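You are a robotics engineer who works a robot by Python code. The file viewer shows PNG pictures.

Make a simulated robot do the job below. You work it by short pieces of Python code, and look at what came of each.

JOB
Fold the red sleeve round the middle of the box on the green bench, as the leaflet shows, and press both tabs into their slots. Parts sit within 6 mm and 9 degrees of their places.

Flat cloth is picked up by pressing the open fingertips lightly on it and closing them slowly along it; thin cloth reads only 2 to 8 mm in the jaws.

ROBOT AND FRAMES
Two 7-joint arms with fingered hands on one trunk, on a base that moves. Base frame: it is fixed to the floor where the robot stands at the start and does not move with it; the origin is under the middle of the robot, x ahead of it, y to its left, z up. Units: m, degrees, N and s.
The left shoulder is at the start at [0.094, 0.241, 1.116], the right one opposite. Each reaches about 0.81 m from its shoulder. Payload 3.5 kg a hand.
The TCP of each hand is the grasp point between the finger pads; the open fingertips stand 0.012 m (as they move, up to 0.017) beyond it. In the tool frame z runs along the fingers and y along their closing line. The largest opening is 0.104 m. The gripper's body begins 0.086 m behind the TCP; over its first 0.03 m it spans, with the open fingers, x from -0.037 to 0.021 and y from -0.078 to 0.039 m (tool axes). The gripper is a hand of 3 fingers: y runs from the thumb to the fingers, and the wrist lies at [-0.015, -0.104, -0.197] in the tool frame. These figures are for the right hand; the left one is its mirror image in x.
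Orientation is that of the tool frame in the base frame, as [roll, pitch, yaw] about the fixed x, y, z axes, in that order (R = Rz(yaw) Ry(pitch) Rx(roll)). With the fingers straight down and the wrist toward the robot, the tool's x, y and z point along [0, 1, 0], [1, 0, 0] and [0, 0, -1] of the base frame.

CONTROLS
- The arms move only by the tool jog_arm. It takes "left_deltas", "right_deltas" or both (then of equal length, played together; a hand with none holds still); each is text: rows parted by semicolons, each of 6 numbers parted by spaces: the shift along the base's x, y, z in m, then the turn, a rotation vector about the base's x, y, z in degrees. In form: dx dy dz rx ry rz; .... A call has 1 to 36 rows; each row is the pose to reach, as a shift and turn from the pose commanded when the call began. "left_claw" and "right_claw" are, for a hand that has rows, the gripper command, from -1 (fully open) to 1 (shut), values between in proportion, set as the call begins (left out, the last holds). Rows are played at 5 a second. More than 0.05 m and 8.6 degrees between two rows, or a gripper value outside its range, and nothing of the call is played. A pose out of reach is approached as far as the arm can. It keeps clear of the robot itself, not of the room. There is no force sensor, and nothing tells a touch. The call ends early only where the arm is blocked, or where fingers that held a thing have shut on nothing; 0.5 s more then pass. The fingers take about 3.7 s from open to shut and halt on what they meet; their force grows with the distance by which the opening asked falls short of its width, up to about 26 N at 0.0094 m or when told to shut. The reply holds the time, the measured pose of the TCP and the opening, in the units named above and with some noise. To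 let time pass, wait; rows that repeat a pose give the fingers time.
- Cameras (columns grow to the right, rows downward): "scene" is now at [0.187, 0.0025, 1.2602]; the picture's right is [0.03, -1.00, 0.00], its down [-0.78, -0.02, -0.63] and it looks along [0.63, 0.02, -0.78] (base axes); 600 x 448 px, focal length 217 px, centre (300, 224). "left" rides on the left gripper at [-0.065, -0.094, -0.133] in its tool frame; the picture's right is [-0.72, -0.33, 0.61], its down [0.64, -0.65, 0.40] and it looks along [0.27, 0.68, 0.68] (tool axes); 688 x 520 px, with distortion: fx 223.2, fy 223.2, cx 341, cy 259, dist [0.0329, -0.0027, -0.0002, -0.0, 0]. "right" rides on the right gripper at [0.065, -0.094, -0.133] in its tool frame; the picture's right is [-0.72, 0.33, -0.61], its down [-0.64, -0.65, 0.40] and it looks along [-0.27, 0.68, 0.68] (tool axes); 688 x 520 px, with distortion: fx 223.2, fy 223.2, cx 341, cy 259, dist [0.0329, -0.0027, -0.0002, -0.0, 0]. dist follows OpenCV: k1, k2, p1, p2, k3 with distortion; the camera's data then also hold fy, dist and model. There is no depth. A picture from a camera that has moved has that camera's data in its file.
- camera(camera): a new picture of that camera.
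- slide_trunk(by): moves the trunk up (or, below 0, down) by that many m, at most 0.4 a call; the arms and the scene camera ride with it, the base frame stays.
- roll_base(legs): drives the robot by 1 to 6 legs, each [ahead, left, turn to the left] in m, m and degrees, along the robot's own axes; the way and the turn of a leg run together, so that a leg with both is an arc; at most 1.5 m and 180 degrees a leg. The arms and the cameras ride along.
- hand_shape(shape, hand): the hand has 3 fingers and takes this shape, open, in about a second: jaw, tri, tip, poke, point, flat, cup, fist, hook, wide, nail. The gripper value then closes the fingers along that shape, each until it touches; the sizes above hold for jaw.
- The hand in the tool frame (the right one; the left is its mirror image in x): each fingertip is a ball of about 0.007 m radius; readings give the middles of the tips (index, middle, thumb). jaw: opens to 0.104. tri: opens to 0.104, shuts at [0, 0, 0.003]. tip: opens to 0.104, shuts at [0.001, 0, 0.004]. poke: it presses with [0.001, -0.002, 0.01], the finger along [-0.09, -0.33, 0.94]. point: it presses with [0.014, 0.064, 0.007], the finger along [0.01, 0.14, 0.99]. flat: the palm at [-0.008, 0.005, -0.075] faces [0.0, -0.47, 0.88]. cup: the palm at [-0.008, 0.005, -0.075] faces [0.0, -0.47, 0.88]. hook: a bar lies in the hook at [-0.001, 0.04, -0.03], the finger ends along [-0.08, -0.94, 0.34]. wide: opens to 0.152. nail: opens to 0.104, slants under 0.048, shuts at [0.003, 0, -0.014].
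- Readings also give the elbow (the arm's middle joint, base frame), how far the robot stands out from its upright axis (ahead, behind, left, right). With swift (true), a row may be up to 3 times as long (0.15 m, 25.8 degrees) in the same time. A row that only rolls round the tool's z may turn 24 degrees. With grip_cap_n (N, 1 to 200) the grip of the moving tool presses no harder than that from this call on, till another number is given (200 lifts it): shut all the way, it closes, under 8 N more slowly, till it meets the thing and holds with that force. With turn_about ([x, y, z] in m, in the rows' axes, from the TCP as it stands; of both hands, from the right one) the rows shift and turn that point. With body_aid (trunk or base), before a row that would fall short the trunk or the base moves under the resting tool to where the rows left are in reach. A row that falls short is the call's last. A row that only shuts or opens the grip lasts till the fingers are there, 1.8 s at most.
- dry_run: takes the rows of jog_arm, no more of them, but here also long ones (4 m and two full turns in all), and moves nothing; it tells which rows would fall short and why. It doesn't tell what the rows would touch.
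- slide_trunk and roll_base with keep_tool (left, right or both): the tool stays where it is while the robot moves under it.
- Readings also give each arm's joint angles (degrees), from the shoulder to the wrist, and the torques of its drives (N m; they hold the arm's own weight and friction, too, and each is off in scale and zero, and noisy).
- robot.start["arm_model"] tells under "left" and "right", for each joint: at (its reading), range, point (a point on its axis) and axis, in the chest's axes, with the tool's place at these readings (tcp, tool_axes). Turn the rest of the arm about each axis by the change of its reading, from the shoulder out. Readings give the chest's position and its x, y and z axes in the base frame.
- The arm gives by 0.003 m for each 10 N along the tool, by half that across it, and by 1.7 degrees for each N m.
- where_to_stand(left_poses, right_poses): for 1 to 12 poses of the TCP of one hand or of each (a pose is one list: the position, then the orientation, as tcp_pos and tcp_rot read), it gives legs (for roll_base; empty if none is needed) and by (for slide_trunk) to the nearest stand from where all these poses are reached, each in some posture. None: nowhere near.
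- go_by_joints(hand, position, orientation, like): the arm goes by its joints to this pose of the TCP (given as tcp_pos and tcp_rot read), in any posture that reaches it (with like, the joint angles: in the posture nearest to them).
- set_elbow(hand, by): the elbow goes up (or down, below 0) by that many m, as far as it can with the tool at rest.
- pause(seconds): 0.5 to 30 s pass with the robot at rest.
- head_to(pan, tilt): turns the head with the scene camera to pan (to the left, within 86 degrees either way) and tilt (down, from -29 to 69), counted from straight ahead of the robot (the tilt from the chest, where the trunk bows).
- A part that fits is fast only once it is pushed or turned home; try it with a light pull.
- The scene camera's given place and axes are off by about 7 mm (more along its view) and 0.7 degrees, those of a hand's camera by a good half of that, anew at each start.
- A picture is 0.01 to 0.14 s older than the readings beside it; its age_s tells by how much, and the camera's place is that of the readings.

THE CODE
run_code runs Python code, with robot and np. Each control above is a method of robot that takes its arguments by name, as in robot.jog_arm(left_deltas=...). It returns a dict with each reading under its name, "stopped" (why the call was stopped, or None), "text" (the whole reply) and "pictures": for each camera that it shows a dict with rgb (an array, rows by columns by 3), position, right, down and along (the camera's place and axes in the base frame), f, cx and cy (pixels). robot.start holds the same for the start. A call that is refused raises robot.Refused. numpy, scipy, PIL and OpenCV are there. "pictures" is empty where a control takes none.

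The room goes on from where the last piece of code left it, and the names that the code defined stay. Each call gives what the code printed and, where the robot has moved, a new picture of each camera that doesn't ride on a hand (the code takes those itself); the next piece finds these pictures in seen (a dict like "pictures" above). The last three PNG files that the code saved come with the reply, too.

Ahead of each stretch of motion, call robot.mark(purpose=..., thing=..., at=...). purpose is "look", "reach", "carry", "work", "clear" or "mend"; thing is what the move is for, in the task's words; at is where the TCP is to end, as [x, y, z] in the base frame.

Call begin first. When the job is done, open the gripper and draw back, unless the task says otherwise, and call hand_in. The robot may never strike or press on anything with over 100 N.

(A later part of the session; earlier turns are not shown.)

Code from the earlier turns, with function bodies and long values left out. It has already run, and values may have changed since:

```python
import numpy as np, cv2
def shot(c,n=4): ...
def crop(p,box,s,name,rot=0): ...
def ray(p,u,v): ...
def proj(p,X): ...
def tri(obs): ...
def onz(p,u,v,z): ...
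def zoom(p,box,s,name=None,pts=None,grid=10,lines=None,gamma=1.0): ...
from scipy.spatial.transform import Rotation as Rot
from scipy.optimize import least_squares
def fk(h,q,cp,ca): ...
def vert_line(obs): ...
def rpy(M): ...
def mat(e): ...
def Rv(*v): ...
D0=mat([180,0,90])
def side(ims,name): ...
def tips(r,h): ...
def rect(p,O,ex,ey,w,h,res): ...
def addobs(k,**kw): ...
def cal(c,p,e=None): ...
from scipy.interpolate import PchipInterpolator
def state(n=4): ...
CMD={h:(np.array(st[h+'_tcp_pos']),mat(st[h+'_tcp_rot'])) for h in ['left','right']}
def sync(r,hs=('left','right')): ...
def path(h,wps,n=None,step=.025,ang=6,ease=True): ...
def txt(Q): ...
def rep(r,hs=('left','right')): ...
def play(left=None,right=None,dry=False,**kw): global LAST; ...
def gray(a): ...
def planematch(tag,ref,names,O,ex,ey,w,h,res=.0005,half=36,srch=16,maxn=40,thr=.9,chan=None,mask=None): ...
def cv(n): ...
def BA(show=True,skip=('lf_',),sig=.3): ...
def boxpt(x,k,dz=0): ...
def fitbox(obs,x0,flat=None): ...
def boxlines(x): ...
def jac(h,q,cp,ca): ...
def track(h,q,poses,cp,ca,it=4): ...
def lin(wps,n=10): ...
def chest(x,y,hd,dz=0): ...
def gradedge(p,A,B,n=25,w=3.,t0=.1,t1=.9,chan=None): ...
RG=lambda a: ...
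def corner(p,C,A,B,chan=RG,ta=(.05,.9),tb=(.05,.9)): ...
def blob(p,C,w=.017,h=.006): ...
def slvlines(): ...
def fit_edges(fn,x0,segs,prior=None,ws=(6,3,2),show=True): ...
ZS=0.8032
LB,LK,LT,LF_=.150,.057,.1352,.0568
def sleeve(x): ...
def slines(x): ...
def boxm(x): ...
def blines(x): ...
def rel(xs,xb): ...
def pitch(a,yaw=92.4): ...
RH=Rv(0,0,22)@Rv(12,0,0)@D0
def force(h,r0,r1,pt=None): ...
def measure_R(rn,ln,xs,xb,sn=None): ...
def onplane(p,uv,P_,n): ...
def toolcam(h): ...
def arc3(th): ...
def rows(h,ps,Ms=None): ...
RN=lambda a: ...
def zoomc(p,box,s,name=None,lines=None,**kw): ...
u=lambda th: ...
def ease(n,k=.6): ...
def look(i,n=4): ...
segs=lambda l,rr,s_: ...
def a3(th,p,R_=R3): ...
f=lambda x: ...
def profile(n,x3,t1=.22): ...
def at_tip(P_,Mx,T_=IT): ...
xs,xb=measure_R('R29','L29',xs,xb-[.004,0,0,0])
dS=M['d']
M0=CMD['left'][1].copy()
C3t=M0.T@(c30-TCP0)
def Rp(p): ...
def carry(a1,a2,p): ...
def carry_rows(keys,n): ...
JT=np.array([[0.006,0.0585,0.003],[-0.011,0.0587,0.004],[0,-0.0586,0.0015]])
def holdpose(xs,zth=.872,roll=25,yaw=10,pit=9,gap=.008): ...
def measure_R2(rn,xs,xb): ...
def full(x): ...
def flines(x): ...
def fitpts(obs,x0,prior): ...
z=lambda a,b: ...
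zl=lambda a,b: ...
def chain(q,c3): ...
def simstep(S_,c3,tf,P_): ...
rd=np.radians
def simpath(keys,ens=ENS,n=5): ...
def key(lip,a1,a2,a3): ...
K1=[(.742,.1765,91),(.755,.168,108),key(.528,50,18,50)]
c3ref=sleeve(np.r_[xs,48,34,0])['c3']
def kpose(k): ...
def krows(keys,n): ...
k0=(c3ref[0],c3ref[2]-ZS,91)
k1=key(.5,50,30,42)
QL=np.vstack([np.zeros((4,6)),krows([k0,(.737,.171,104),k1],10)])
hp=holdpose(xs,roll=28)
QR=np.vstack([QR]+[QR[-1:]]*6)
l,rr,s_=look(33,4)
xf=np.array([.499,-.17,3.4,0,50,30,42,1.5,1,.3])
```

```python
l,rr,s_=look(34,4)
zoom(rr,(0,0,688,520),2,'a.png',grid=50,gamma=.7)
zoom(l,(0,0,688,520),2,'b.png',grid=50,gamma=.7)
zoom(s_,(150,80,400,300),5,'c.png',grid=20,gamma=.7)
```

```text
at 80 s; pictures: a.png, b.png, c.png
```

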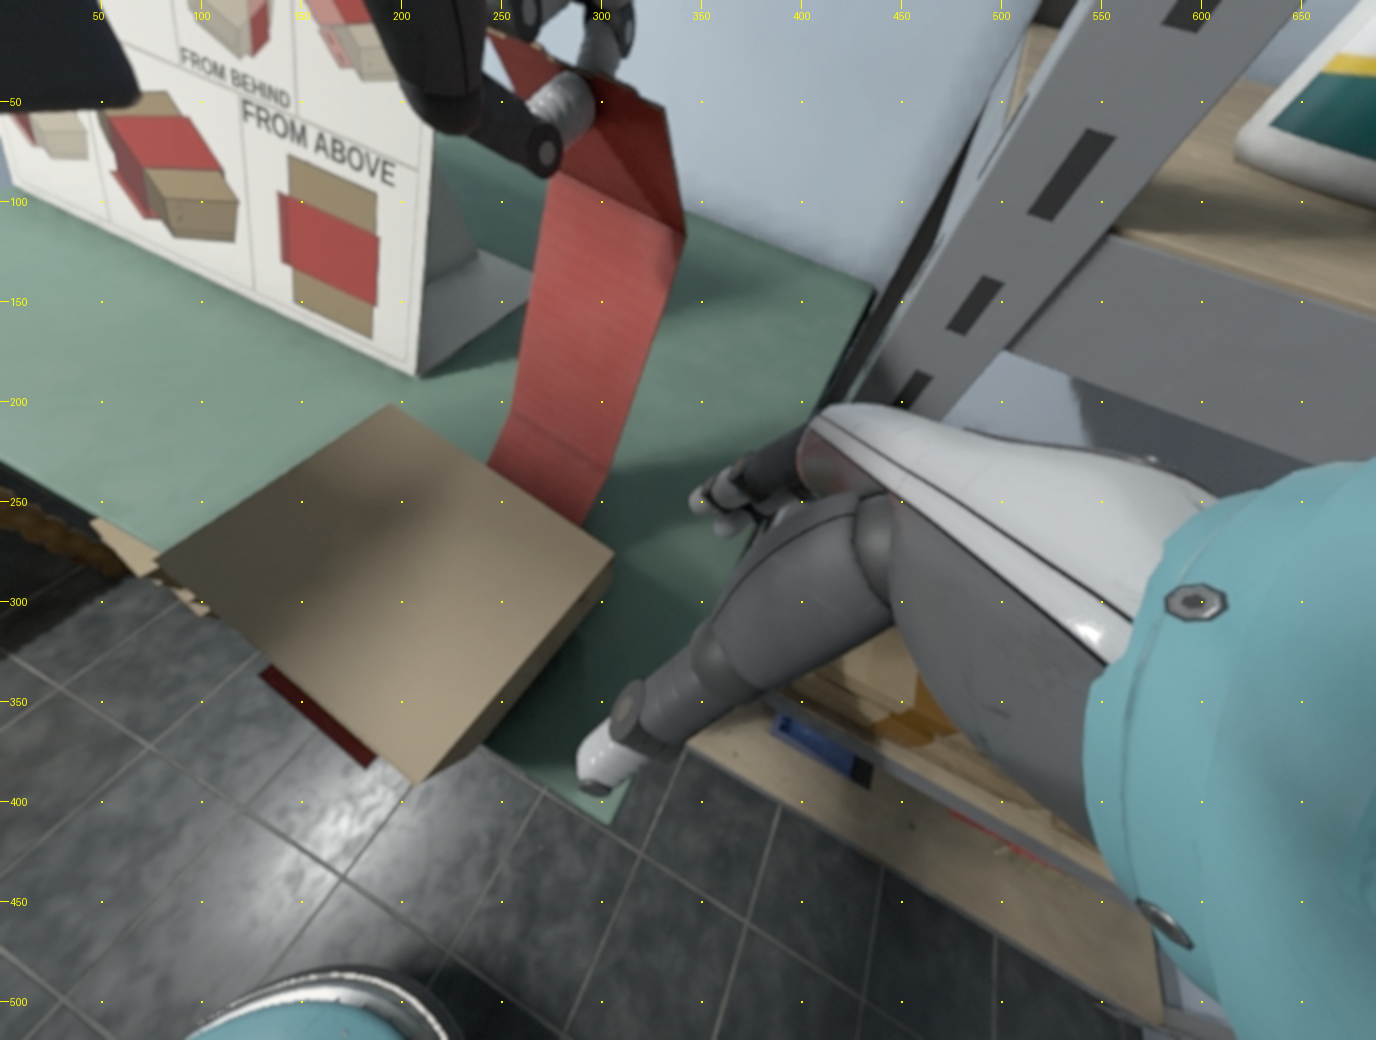

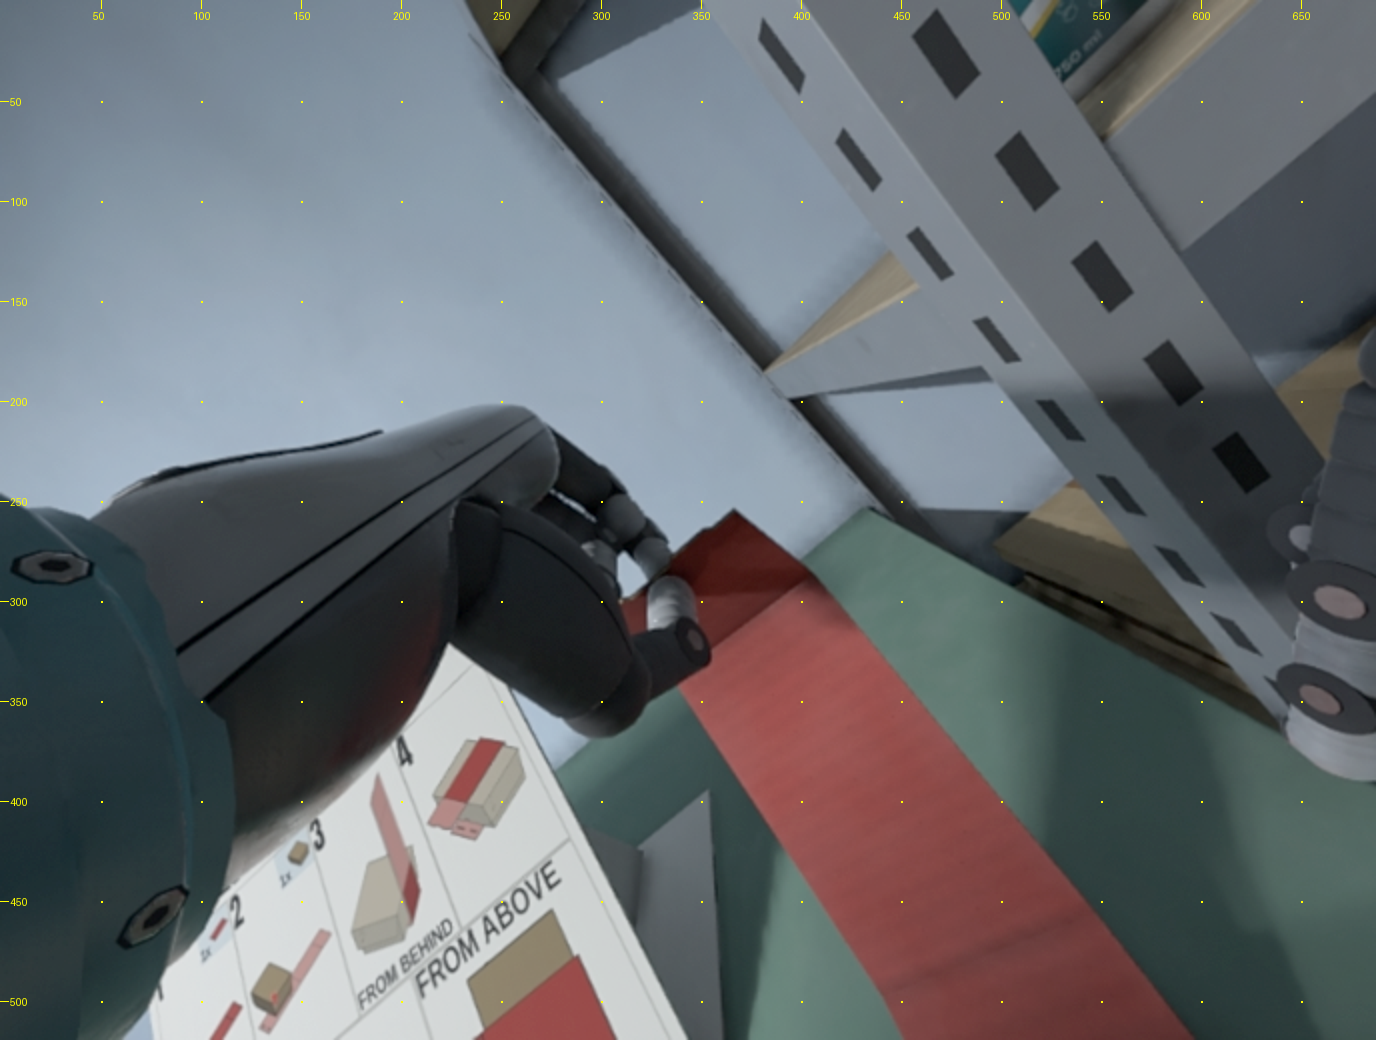

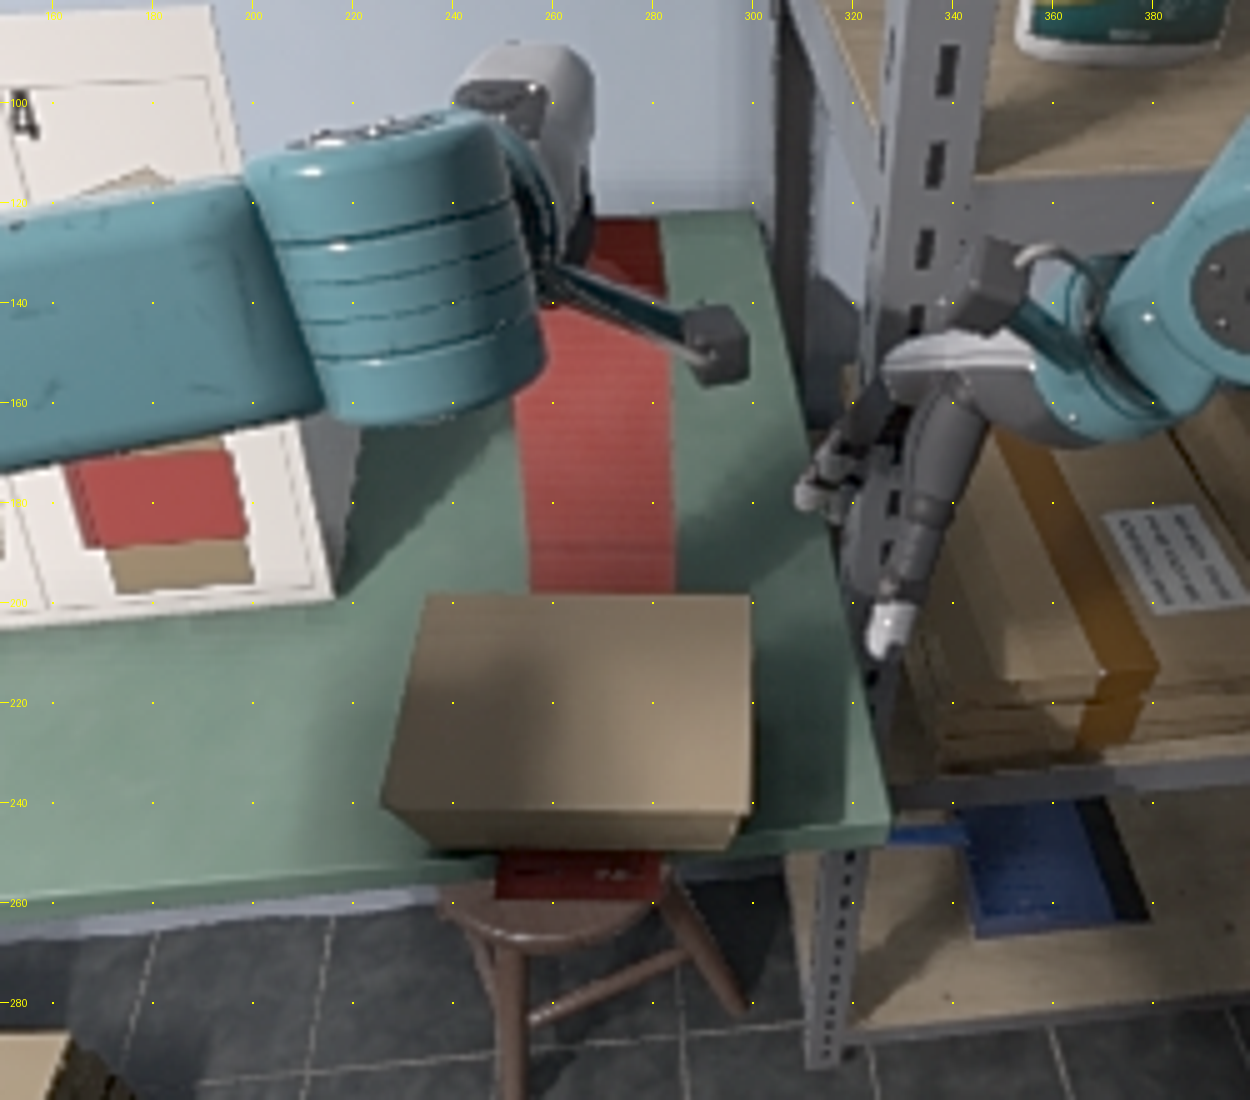

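```python
zoom(rr,(60,180,330,410),5,'a.png',grid=10,gamma=.6)
zoom(rr,(220,0,370,270),5,'b.png',grid=10,gamma=.6)
zoom(s_,(215,110,315,270),8,'c.png',grid=10,gamma=.6)
```

```text
at 80 s; pictures: a.png, b.png, c.png
```

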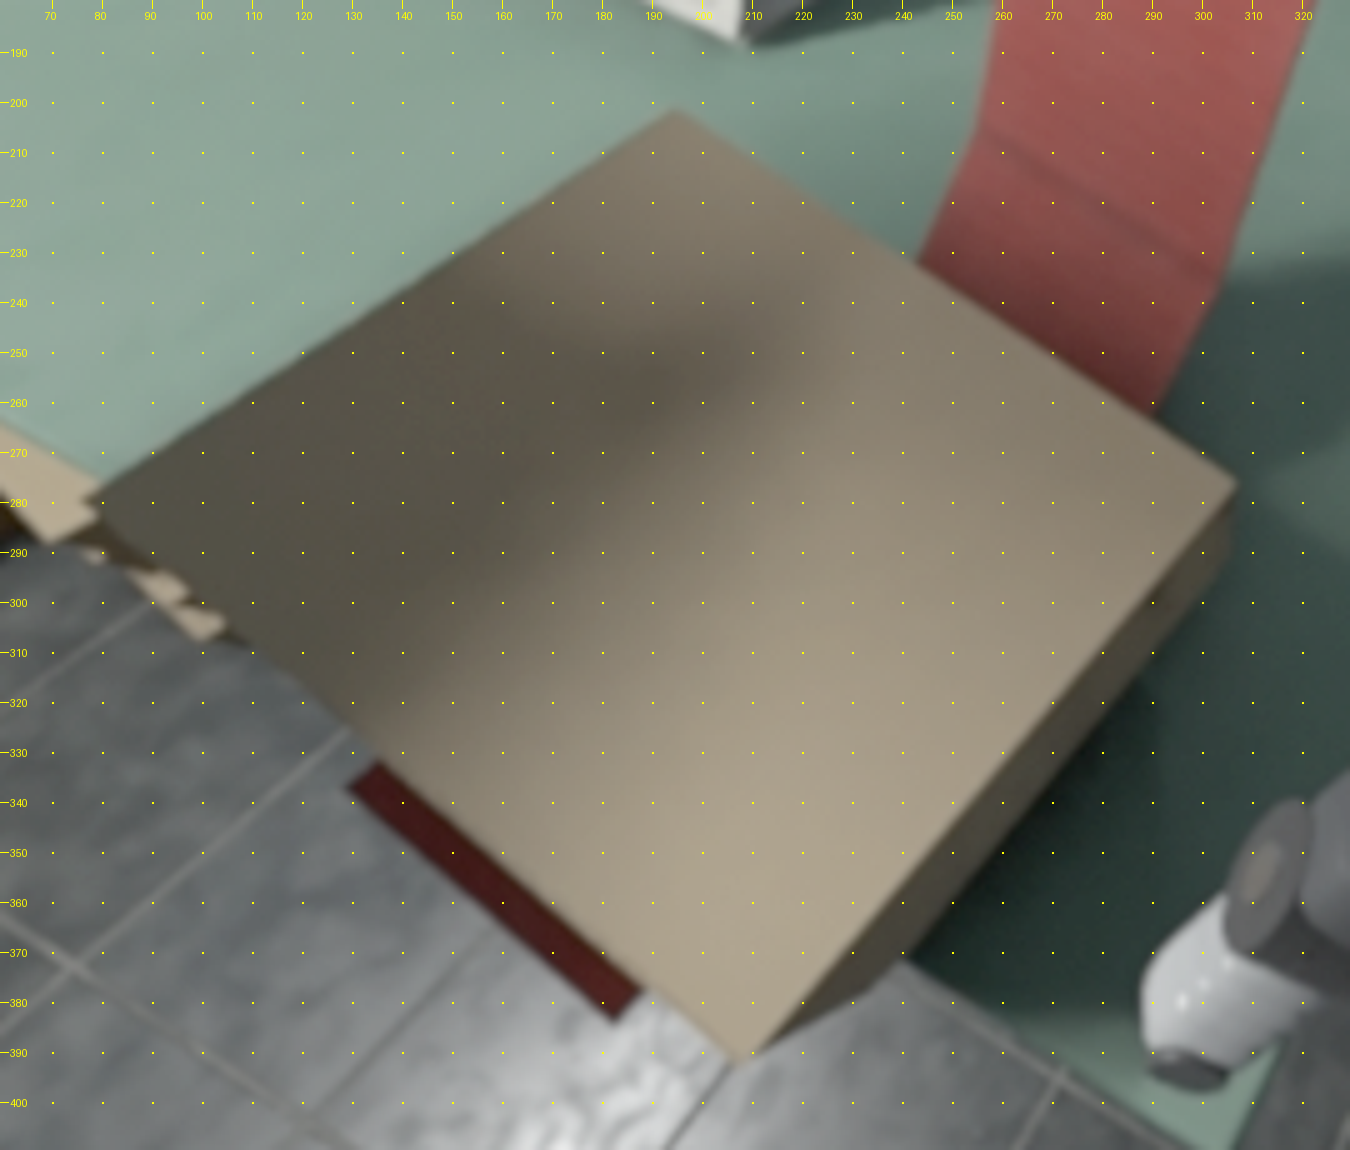

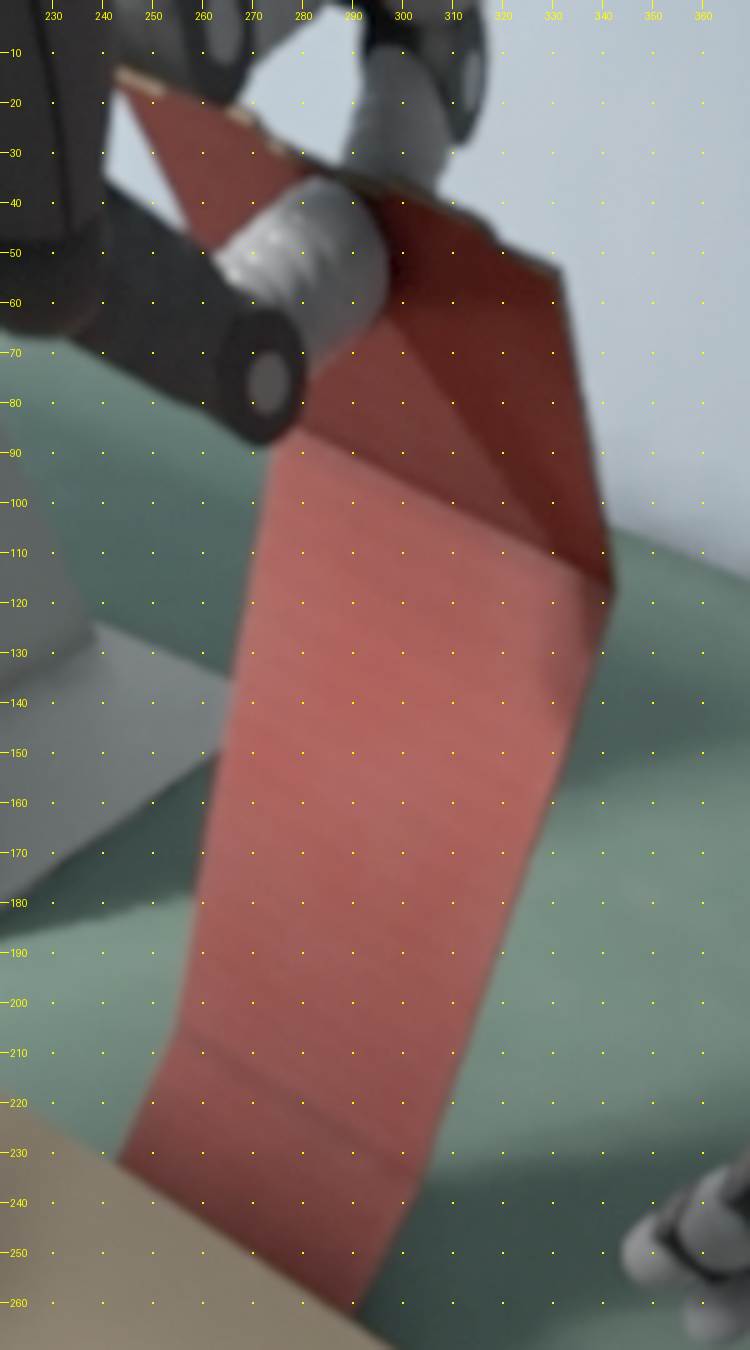

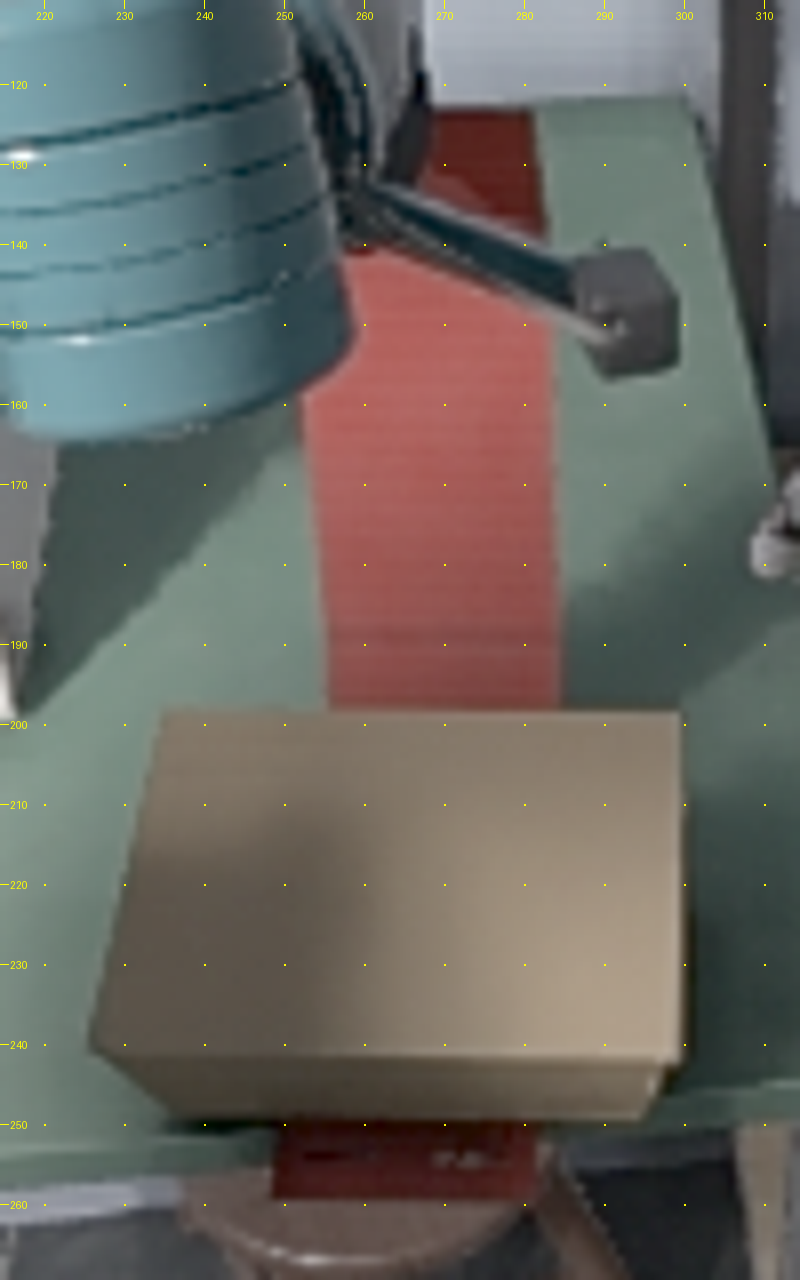

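```python
def full2(x):
    Mm=full(x[:10]); 
    for k,v in Mm.items():
        if k not in ('d','e','N','U'): Mm[k]=v+np.array([0,0,x[10]/1000])
    return Mm
def flines2(x): return [[q+np.array([0,0,x[10]/1000]) for q in L_] for L_ in flines(x[:10])]
def fit2(obs,x0,prior=lambda x:[]):
    s=least_squares(lambda x:np.concatenate([proj(p,full2(x)[k])-uv for p,k,uv in obs]+[prior(x)]),x0,x_scale='jac'); print(s.fun.round(1)); return s.x
obs=[(rr,'NL',(75.5,279.5)),(rr,'FL',(194.5,200.7)),(rr,'FR',(307,276)),(rr,'NR',(207.5,392.7)),(rr,'nL',(128.5,337)),(rr,'nR',(182.3,384.2)),
(rr,'c2L',(255,204.5)),(rr,'c2R',(304,236)),(rr,'c3R',(342.5,117.5)),(rr,'fR',(332,53)),(rr,'fL',(242.5,14)),
(s_,'NL',(225.5,240.5)),(s_,'FL',(234.7,198)),(s_,'FR',(299.5,198.3)),(s_,'NR',(299.7,242)),(s_,'nL',(248.3,259)),(s_,'nR',(281.3,259.3)),(s_,'fR',(281.2,123.2)),
(l,'fR',(366,254.5)),(l,'c3R',(406,287)),(l,'c2R',(546,453)),(l,'c2L',(441,497))]
x34=fit2(obs,[.46,-.16,2,5,50,12,55,0,0,0,0]); print(x34.round(4))
Mm=full2(x34)
for k in ['n','c1','c2','c3','f','bc','NL','NR','FR','FL']: print(k,Mm[k].round(4))
zoomc(rr,(50,0,400,420),3,'a.png',lines=flines2(x34),grid=0,gamma=.6)
zoomc(s_,(215,110,315,270),8,'c.png',lines=flines2(x34),grid=0,gamma=.6)
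print(onz(rr,240,372,.802),onz(rr,304,412,.802),onz(rr,79,276,.802),onz(rr,0,230,.802))
```

```text
[ 0.2  0.3  1.2  2.3 -0.4  0.1  0.2 -0.7 -0.6  0.6 -0.2  0.8 -0.3  1.9 -0.8  0.6  0.4 -0.4 -0.6  0.5  0.6  0.5 -0.8  0.5 -0.   1.  -0.8  0.9 -1.6 -0.7 -0.7
  0.3 -0.4  0.2 -1.4  0.1 -2.  -0.3 -1.9 -2.   0.1 -0.2  1.1 -1.3]
[ 0.4704 -0.1601  1.2741  4.3685 44.1191 16.3121 56.8848 -0.3581  0.9606 -0.0014 -2.4829]
n [ 0.4704 -0.1601  0.8007]
c1 [ 0.6199 -0.1568  0.8121]
c2 [ 0.6577 -0.156   0.8548]
c3 [ 0.7153 -0.1547  0.9772]
f [ 0.6854 -0.1553  1.0255]
bc [ 0.5477 -0.1574  0.8606]
NL [ 0.4835 -0.0763  0.8558]
NR [ 0.4872 -0.2413  0.8558]
FR [ 0.6118 -0.2385  0.8653]
FL [ 0.6081 -0.0736  0.8653]
[ 0.5091 -0.236   0.802 ] [ 0.5192 -0.3126  0.802 ] [ 0.4802 -0.0169  0.802 ] [0.4645 0.1039 0.802 ]
at 80 s; pictures: a.png, c.png
```

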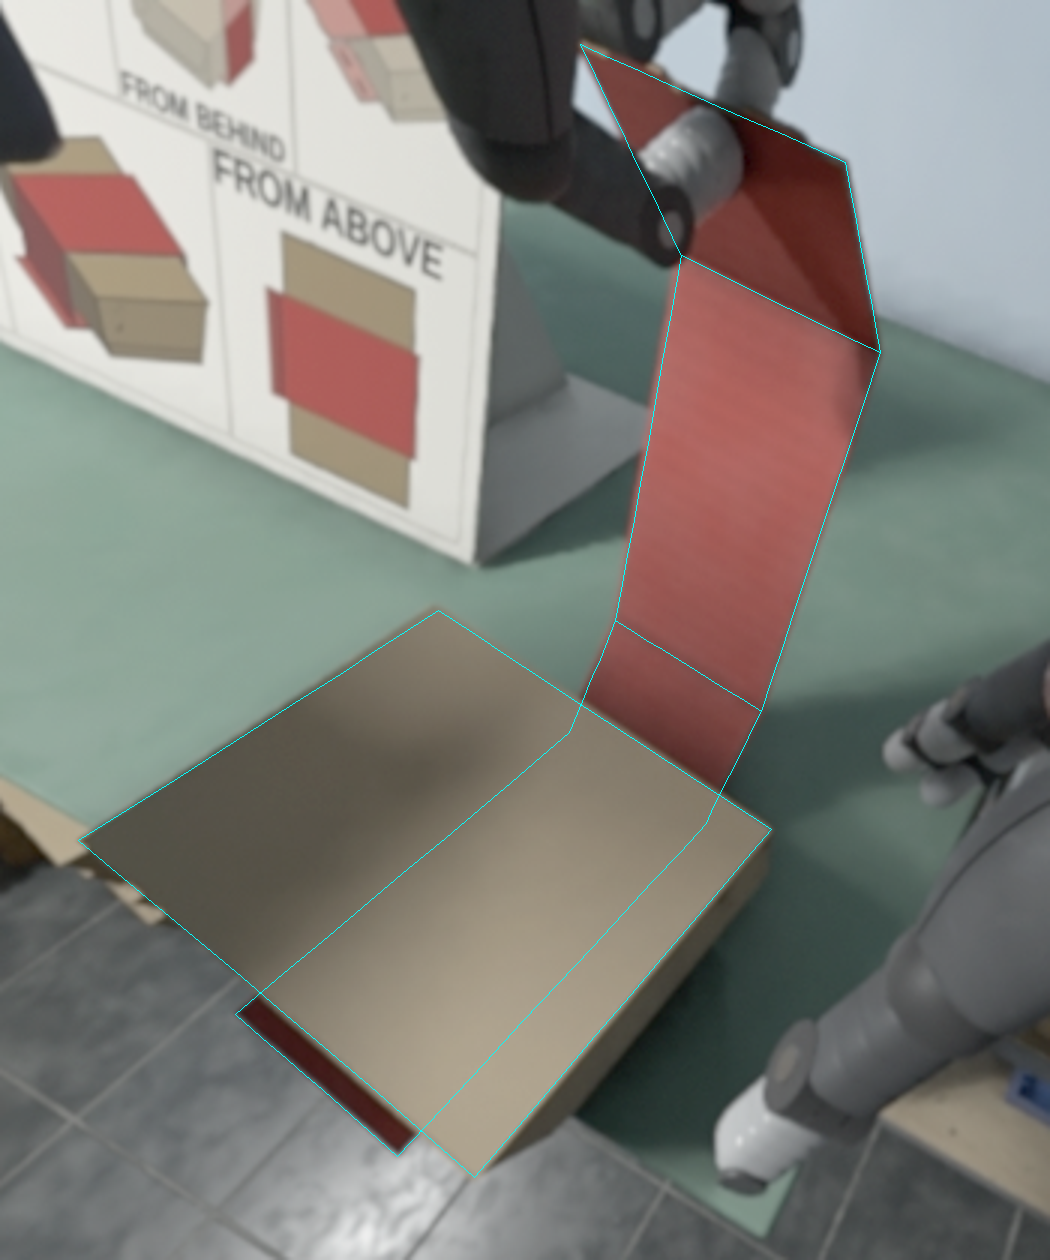

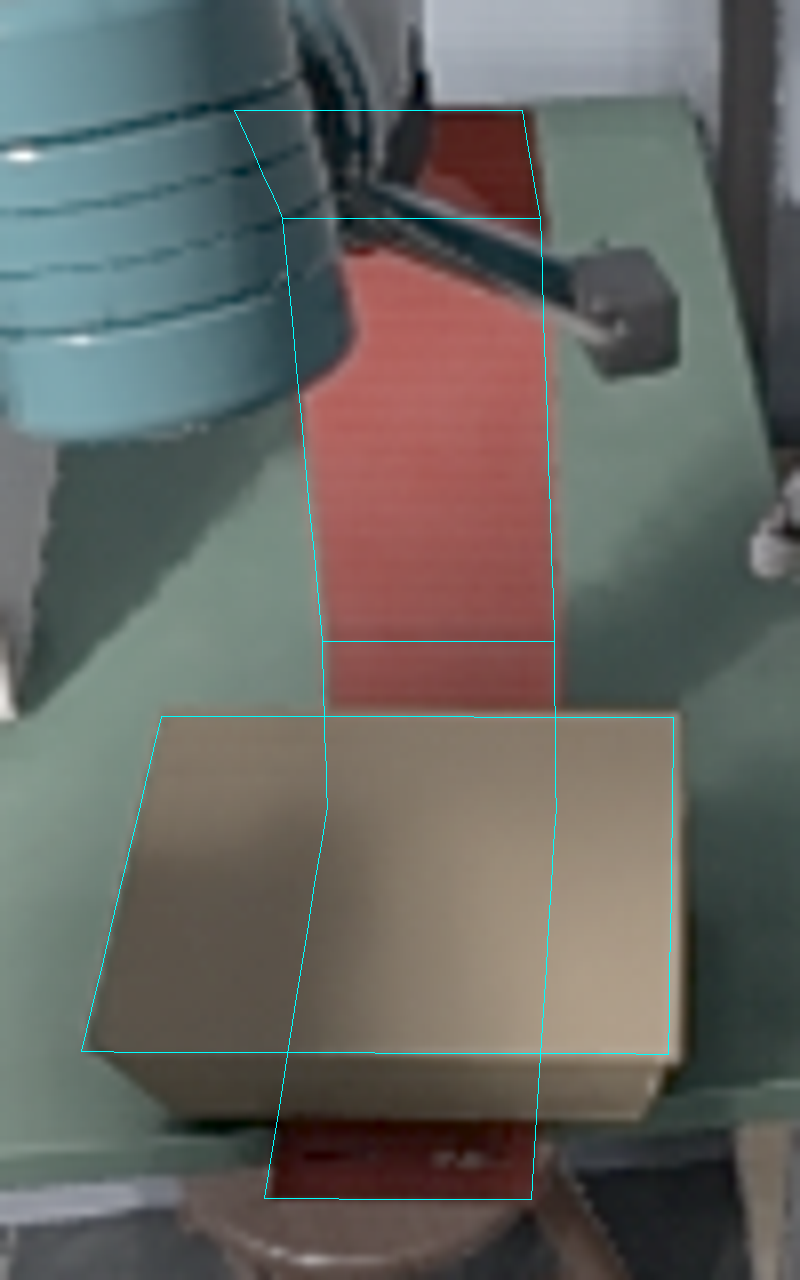

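```python
print(k1, kpose(k1)[0], JT, dS, C3t)
def Rr(yaw,roll,pit=0): return Rv(0,0,yaw)@Rv(0,pit,0)@Rv(roll,0,0)@D0
SPH=[((.065,-.094,-.133),.018),((.069,-.104,-.143),.025),((.03,-.09,-.135),.015),((-.015,-.104,-.197),.055),((-.012,-.07,-.15),.045),((-.008,-.02,-.1),.04),((0,.02,-.07),.03),((0,-.03,-.05),.025),((0,.02,-.03),.022),((0,0,0),.018)]
def spheres(h,P_,Mx):
    sg=np.array([1 if h=='right' else -1,1,1]); return np.array([P_+Mx@(np.array(c)*sg) for c,r_ in SPH]),np.array([r_ for c,r_ in SPH])
def gapLR(Lp,Rp_):
    a,ra=spheres('left',*Lp); b,rb=spheres('right',*Rp_); D=np.linalg.norm(a[:,None]-b[None],axis=2)-ra[:,None]-rb[None]; i=np.unravel_index(D.argmin(),D.shape); return D.min().round(3),i
LIP=.55
kd=key(LIP,45,15,62)
fold=[kd,key(LIP,62,25,45),key(LIP,75,40,30),key(LIP,84,60,14),key(LIP,88,82,0)]
print(np.round(fold,3))
Qf=krows([k1]+fold,30); LP=[(CMD['left'][0]+q[:3],Rv(*q[3:])@CMD['left'][1]) for q in Qf]
for yaw,roll in [(22,12),(30,30),(30,40),(40,30),(40,40),(20,45),(15,55)]:
    Mx=Rr(yaw,roll); Pp=at_tip([LIP+.082,-.219,.864],Mx,np.array([-.011,.02,.004]))
    print(yaw,roll,min(gapLR(q,Pp) for q in LP), spheres('right',*Pp)[0][[0,3]].round(3).tolist())
play(left=krows([k1,kd],8),dry=True);
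```

```text
(np.float64(0.7101161273727017), np.float64(0.17681054146503225), 122) [ 0.6916 -0.1576  1.0064] [[ 0.006   0.0585  0.003 ]
 [-0.011   0.0587  0.004 ]
 [ 0.     -0.0586  0.0015]] [0.9985 0.0547 0.    ] [ 0.0003 -0.001   0.0322]
[[  0.808   0.157 122.   ]
 [  0.734   0.185 132.   ]
 [  0.658   0.178 145.   ]
 [  0.597   0.136 158.   ]
 [  0.569   0.08  170.   ]]
22 12 (np.float64(-0.03), (np.int64(1), np.int64(1))) [[0.509, -0.219, 1.014], [0.534, -0.308, 1.06]]
30 30 (np.float64(0.001), (np.int64(1), np.int64(1))) [[0.535, -0.278, 1.021], [0.577, -0.371, 1.036]]
30 40 (np.float64(0.026), (np.int64(1), np.int64(1))) [[0.548, -0.302, 1.018], [0.591, -0.396, 1.015]]
40 30 (np.float64(0.019), (np.int64(1), np.int64(1))) [[0.546, -0.294, 1.021], [0.604, -0.378, 1.036]]
40 40 (np.float64(0.042), (np.int64(1), np.int64(1))) [[0.564, -0.315, 1.018], [0.622, -0.4, 1.015]]
20 45 (np.float64(0.022), (np.int64(1), np.int64(1))) [[0.54, -0.299, 1.015], [0.565, -0.398, 1.003]]
15 55 (np.float64(0.04), (np.int64(1), np.int64(1))) [[0.54, -0.315, 1.005], [0.555, -0.412, 0.976]]
every row is in reach
left fingertips at the last pose, as now bent (base frame): [[0.787, -0.157, 1.003], [0.751, -0.146, 1.033], [0.775, -0.157, 0.997]]
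at 80 s; pictures: scene
```

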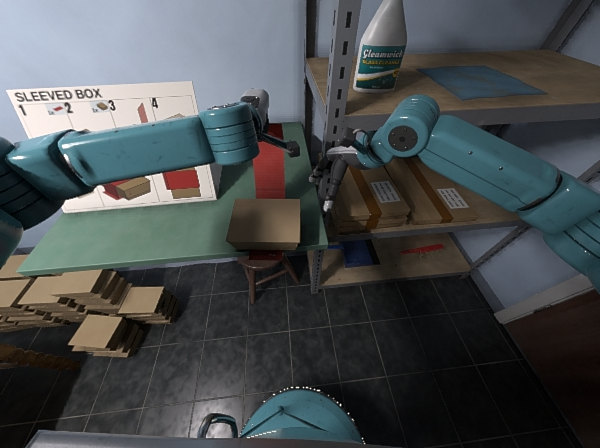

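```python
MT=JT[1]
RP=Rr(25,40,0)
hov=at_tip([LIP+.082,-.226,.897],RP,MT); prs=at_tip([LIP+.082,-.222,.864],RP,MT)
print(hov[0],prs[0],min(gapLR(q,prs) for q in LP), spheres('right',*prs)[0][[0,3]].round(3).tolist(), (prs[0]+JT@RP.T).round(3))
kd=(.806,.160,122)
n=10
QL=krows([k1,kd],n); QR=path('right',[hov],n=n)
r=robot.dry_run(right_deltas=txt(path('right',[hov,prs],n=6))); print(r['text'])
if 'every row' in r['text']:
    robot.mark(purpose='mend',thing='red sleeve with the box',at=list(kpose(kd)[0]))
    r=play(left=QL,right=QR)
    l,rr,s_=look(35,4)
    zoom(rr,(0,0,688,520),2,'a.png',grid=50,gamma=.7)
    zoom(s_,(200,90,350,270),7,'c.png',grid=10,gamma=.7)
```

```text
[ 0.5763 -0.2455  0.9071] [ 0.5763 -0.2415  0.8741] (np.float64(0.036), (np.int64(1), np.int64(0))) [[0.506, -0.314, 1.018], [0.54, -0.411, 1.015]] [[ 0.627 -0.211  0.876]
 [ 0.632 -0.222  0.864]
 [ 0.523 -0.265  0.873]]
every row is in reach
right fingertips at the last pose, as now bent (base frame): [[0.628, -0.211, 0.878], [0.634, -0.221, 0.866], [0.523, -0.265, 0.875]]
t 82.8 stopped None base [0.0203, -0.2591, 0.1] chest [0.0942, -0.259, 1.1198]
left [0.7849, -0.1532, 0.9897] [143.3, -0.7, 92.3] w 0.0002 err mm [-2.6 -0.9  0.2]
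  q [94.8, 22.1, -84.7, 78.4, 12.6, -60.4, 78.3] tau [14.83, -0.62, 7.77, 0.47, -1.03, 0.29, 0.03] elbow [0.4035, 0.0677, 1.0792] tips [[-0.0038, 0.0076, -0.0133], [0.0093, -0.0026, -0.0594], [-0.0028, -0.0052, -0.0157]]
right [0.5778, -0.2442, 0.9098] [179.3, -39.8, 115.2] w 0.1014 err mm [1.5 1.3 2.7]
  q [74.6, 29.6, -63.8, 93.6, 76.1, -50.6, 42.4] tau [12.97, -0.16, 6.06, 1.88, 0.08, 0.78, 0.01] elbow [0.3643, -0.6261, 0.9992] tips [[0.0065, 0.0586, 0.0029], [-0.0103, 0.0585, 0.0046], [0.001, -0.0598, 0.0005]]
at 83 s; pictures: scene, a.png, c.png
```

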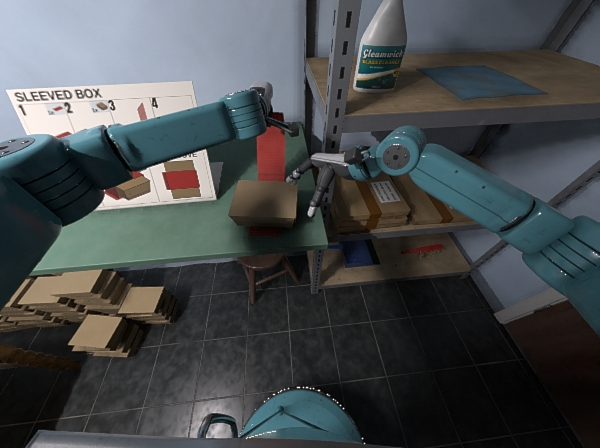

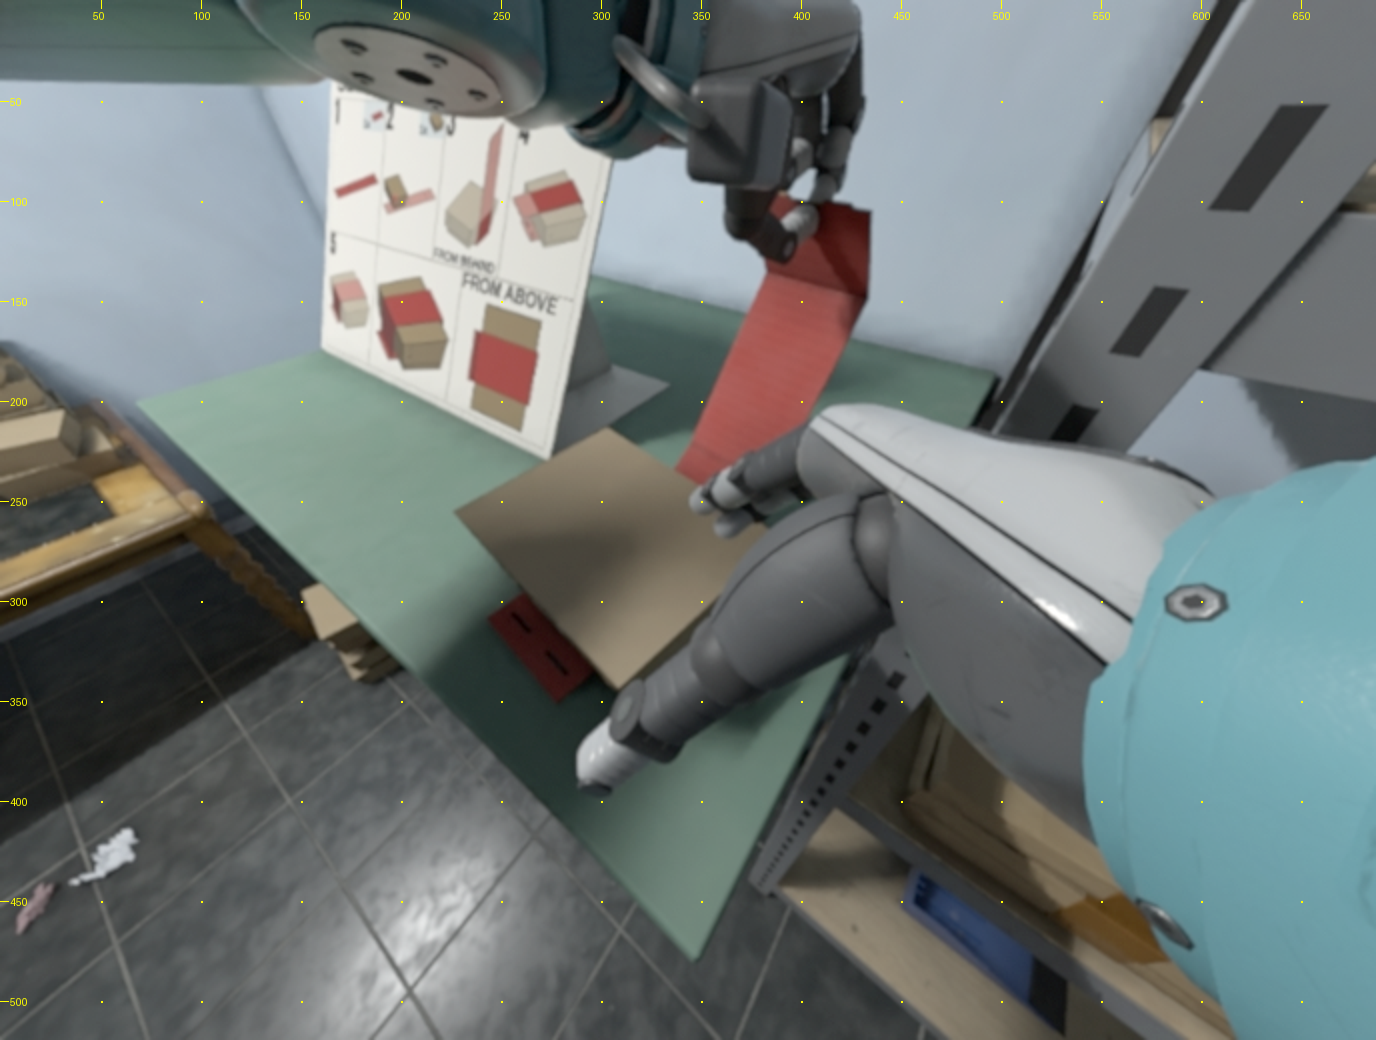

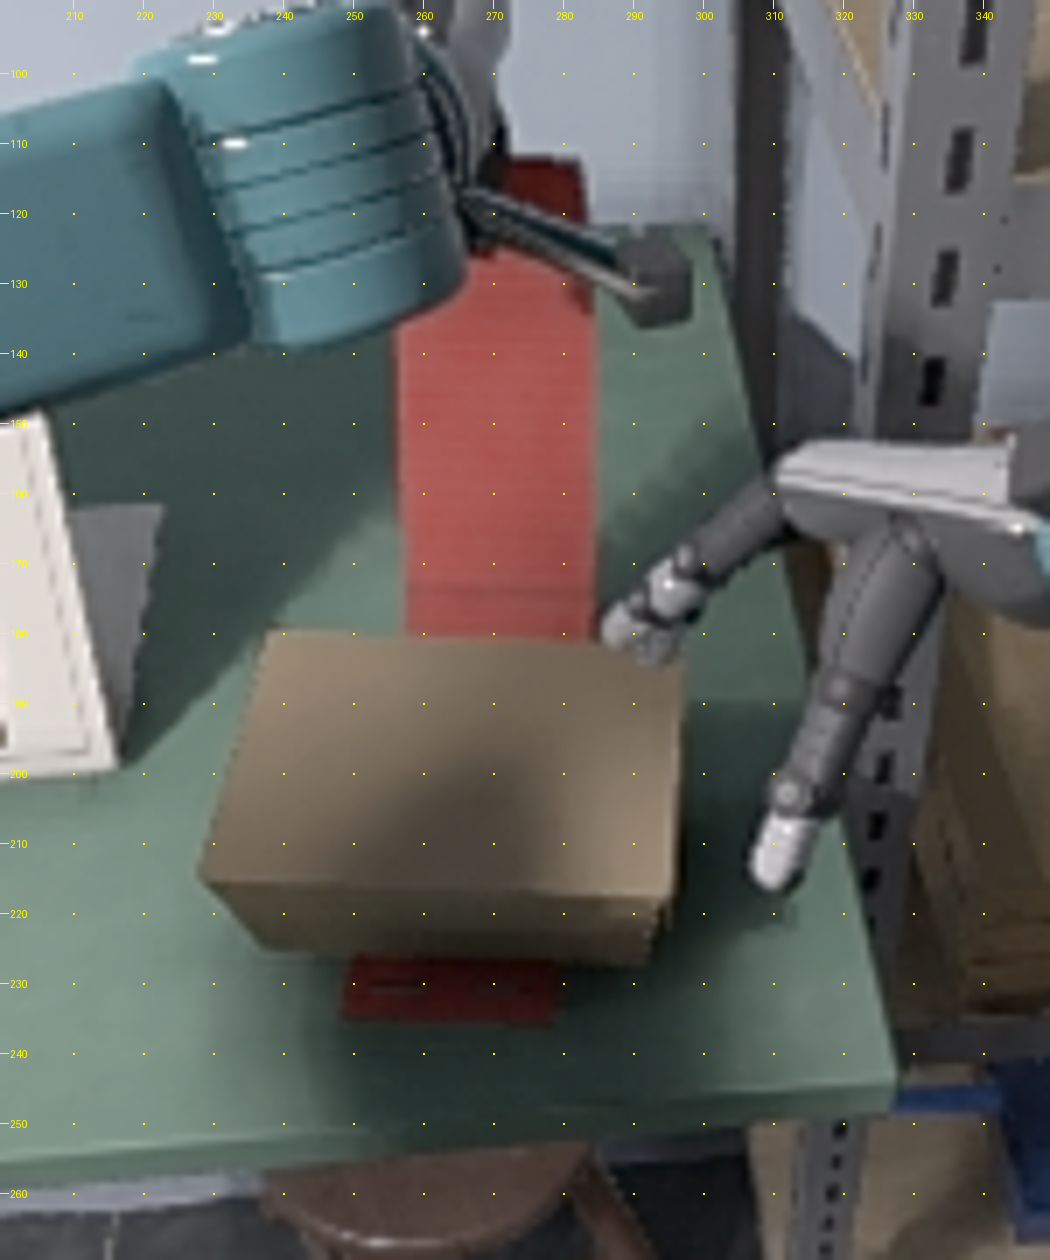

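```python
obs=[(rr,'NL',(226,255)),(rr,'FL',(303,213)),(rr,'NR',(308.5,343)),(rr,'nL',(243,309)),(rr,'nR',(279,350.5)),
(rr,'c2L',(345,221)),(rr,'c3R',(433,148)),(rr,'c3L',(383.5,136)),(rr,'fR',(434.5,104.5)),
(s_,'NL',(227.7,214.7)),(s_,'FL',(237.5,179.5)),(s_,'NR',(296.2,217.5)),(s_,'nL',(248,234.7)),(s_,'nR',(278.4,236.2)),(s_,'fR',(282.3,112.2))]
x35=fit2(obs,[.55,-.16,0,5,40,12,65,0,0,0,0]); print(x35.round(4))
Mm=full2(x35)
for k in ['n','c1','c2','c3','f','bc','NL','NR','FR','FL']: print(k,Mm[k].round(4))
zoomc(rr,(200,80,460,380),4,'a.png',lines=flines2(x35),grid=10,gamma=.6)
zoomc(l,(250,200,688,520),3,'b.png',lines=flines2(x35),grid=20,gamma=.6)
```

```text
[-0.1  0.2  0.3  0.1  0.3 -0.2 -0.4 -0.1 -0.3  0.1  0.6 -0.3  0.6 -0.  -0.5 -0.2  0.2  0.2 -0.1  0.7  0.9  0.4 -1.2  0.2  0.   0.4  0.5 -0.5 -1.3 -0.1]
[ 0.5382 -0.1496  0.2347  3.649  31.8049 19.2478 65.5166  0.4688 -0.739  -1.1937  1.9178]
n [ 0.5382 -0.1496  0.8051]
c1 [ 0.6879 -0.1489  0.8147]
c2 [ 0.7343 -0.1487  0.8477]
c3 [ 0.8125 -0.1484  0.9581]
f [ 0.7839 -0.1485  1.0072]
bc [ 0.6171 -0.15    0.8641]
NL [ 0.5561 -0.0664  0.8602]
NR [ 0.5533 -0.2314  0.86  ]
FR [ 0.6781 -0.2335  0.8679]
FL [ 0.6808 -0.0685  0.8681]
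at 83 s; pictures: a.png, b.png
```

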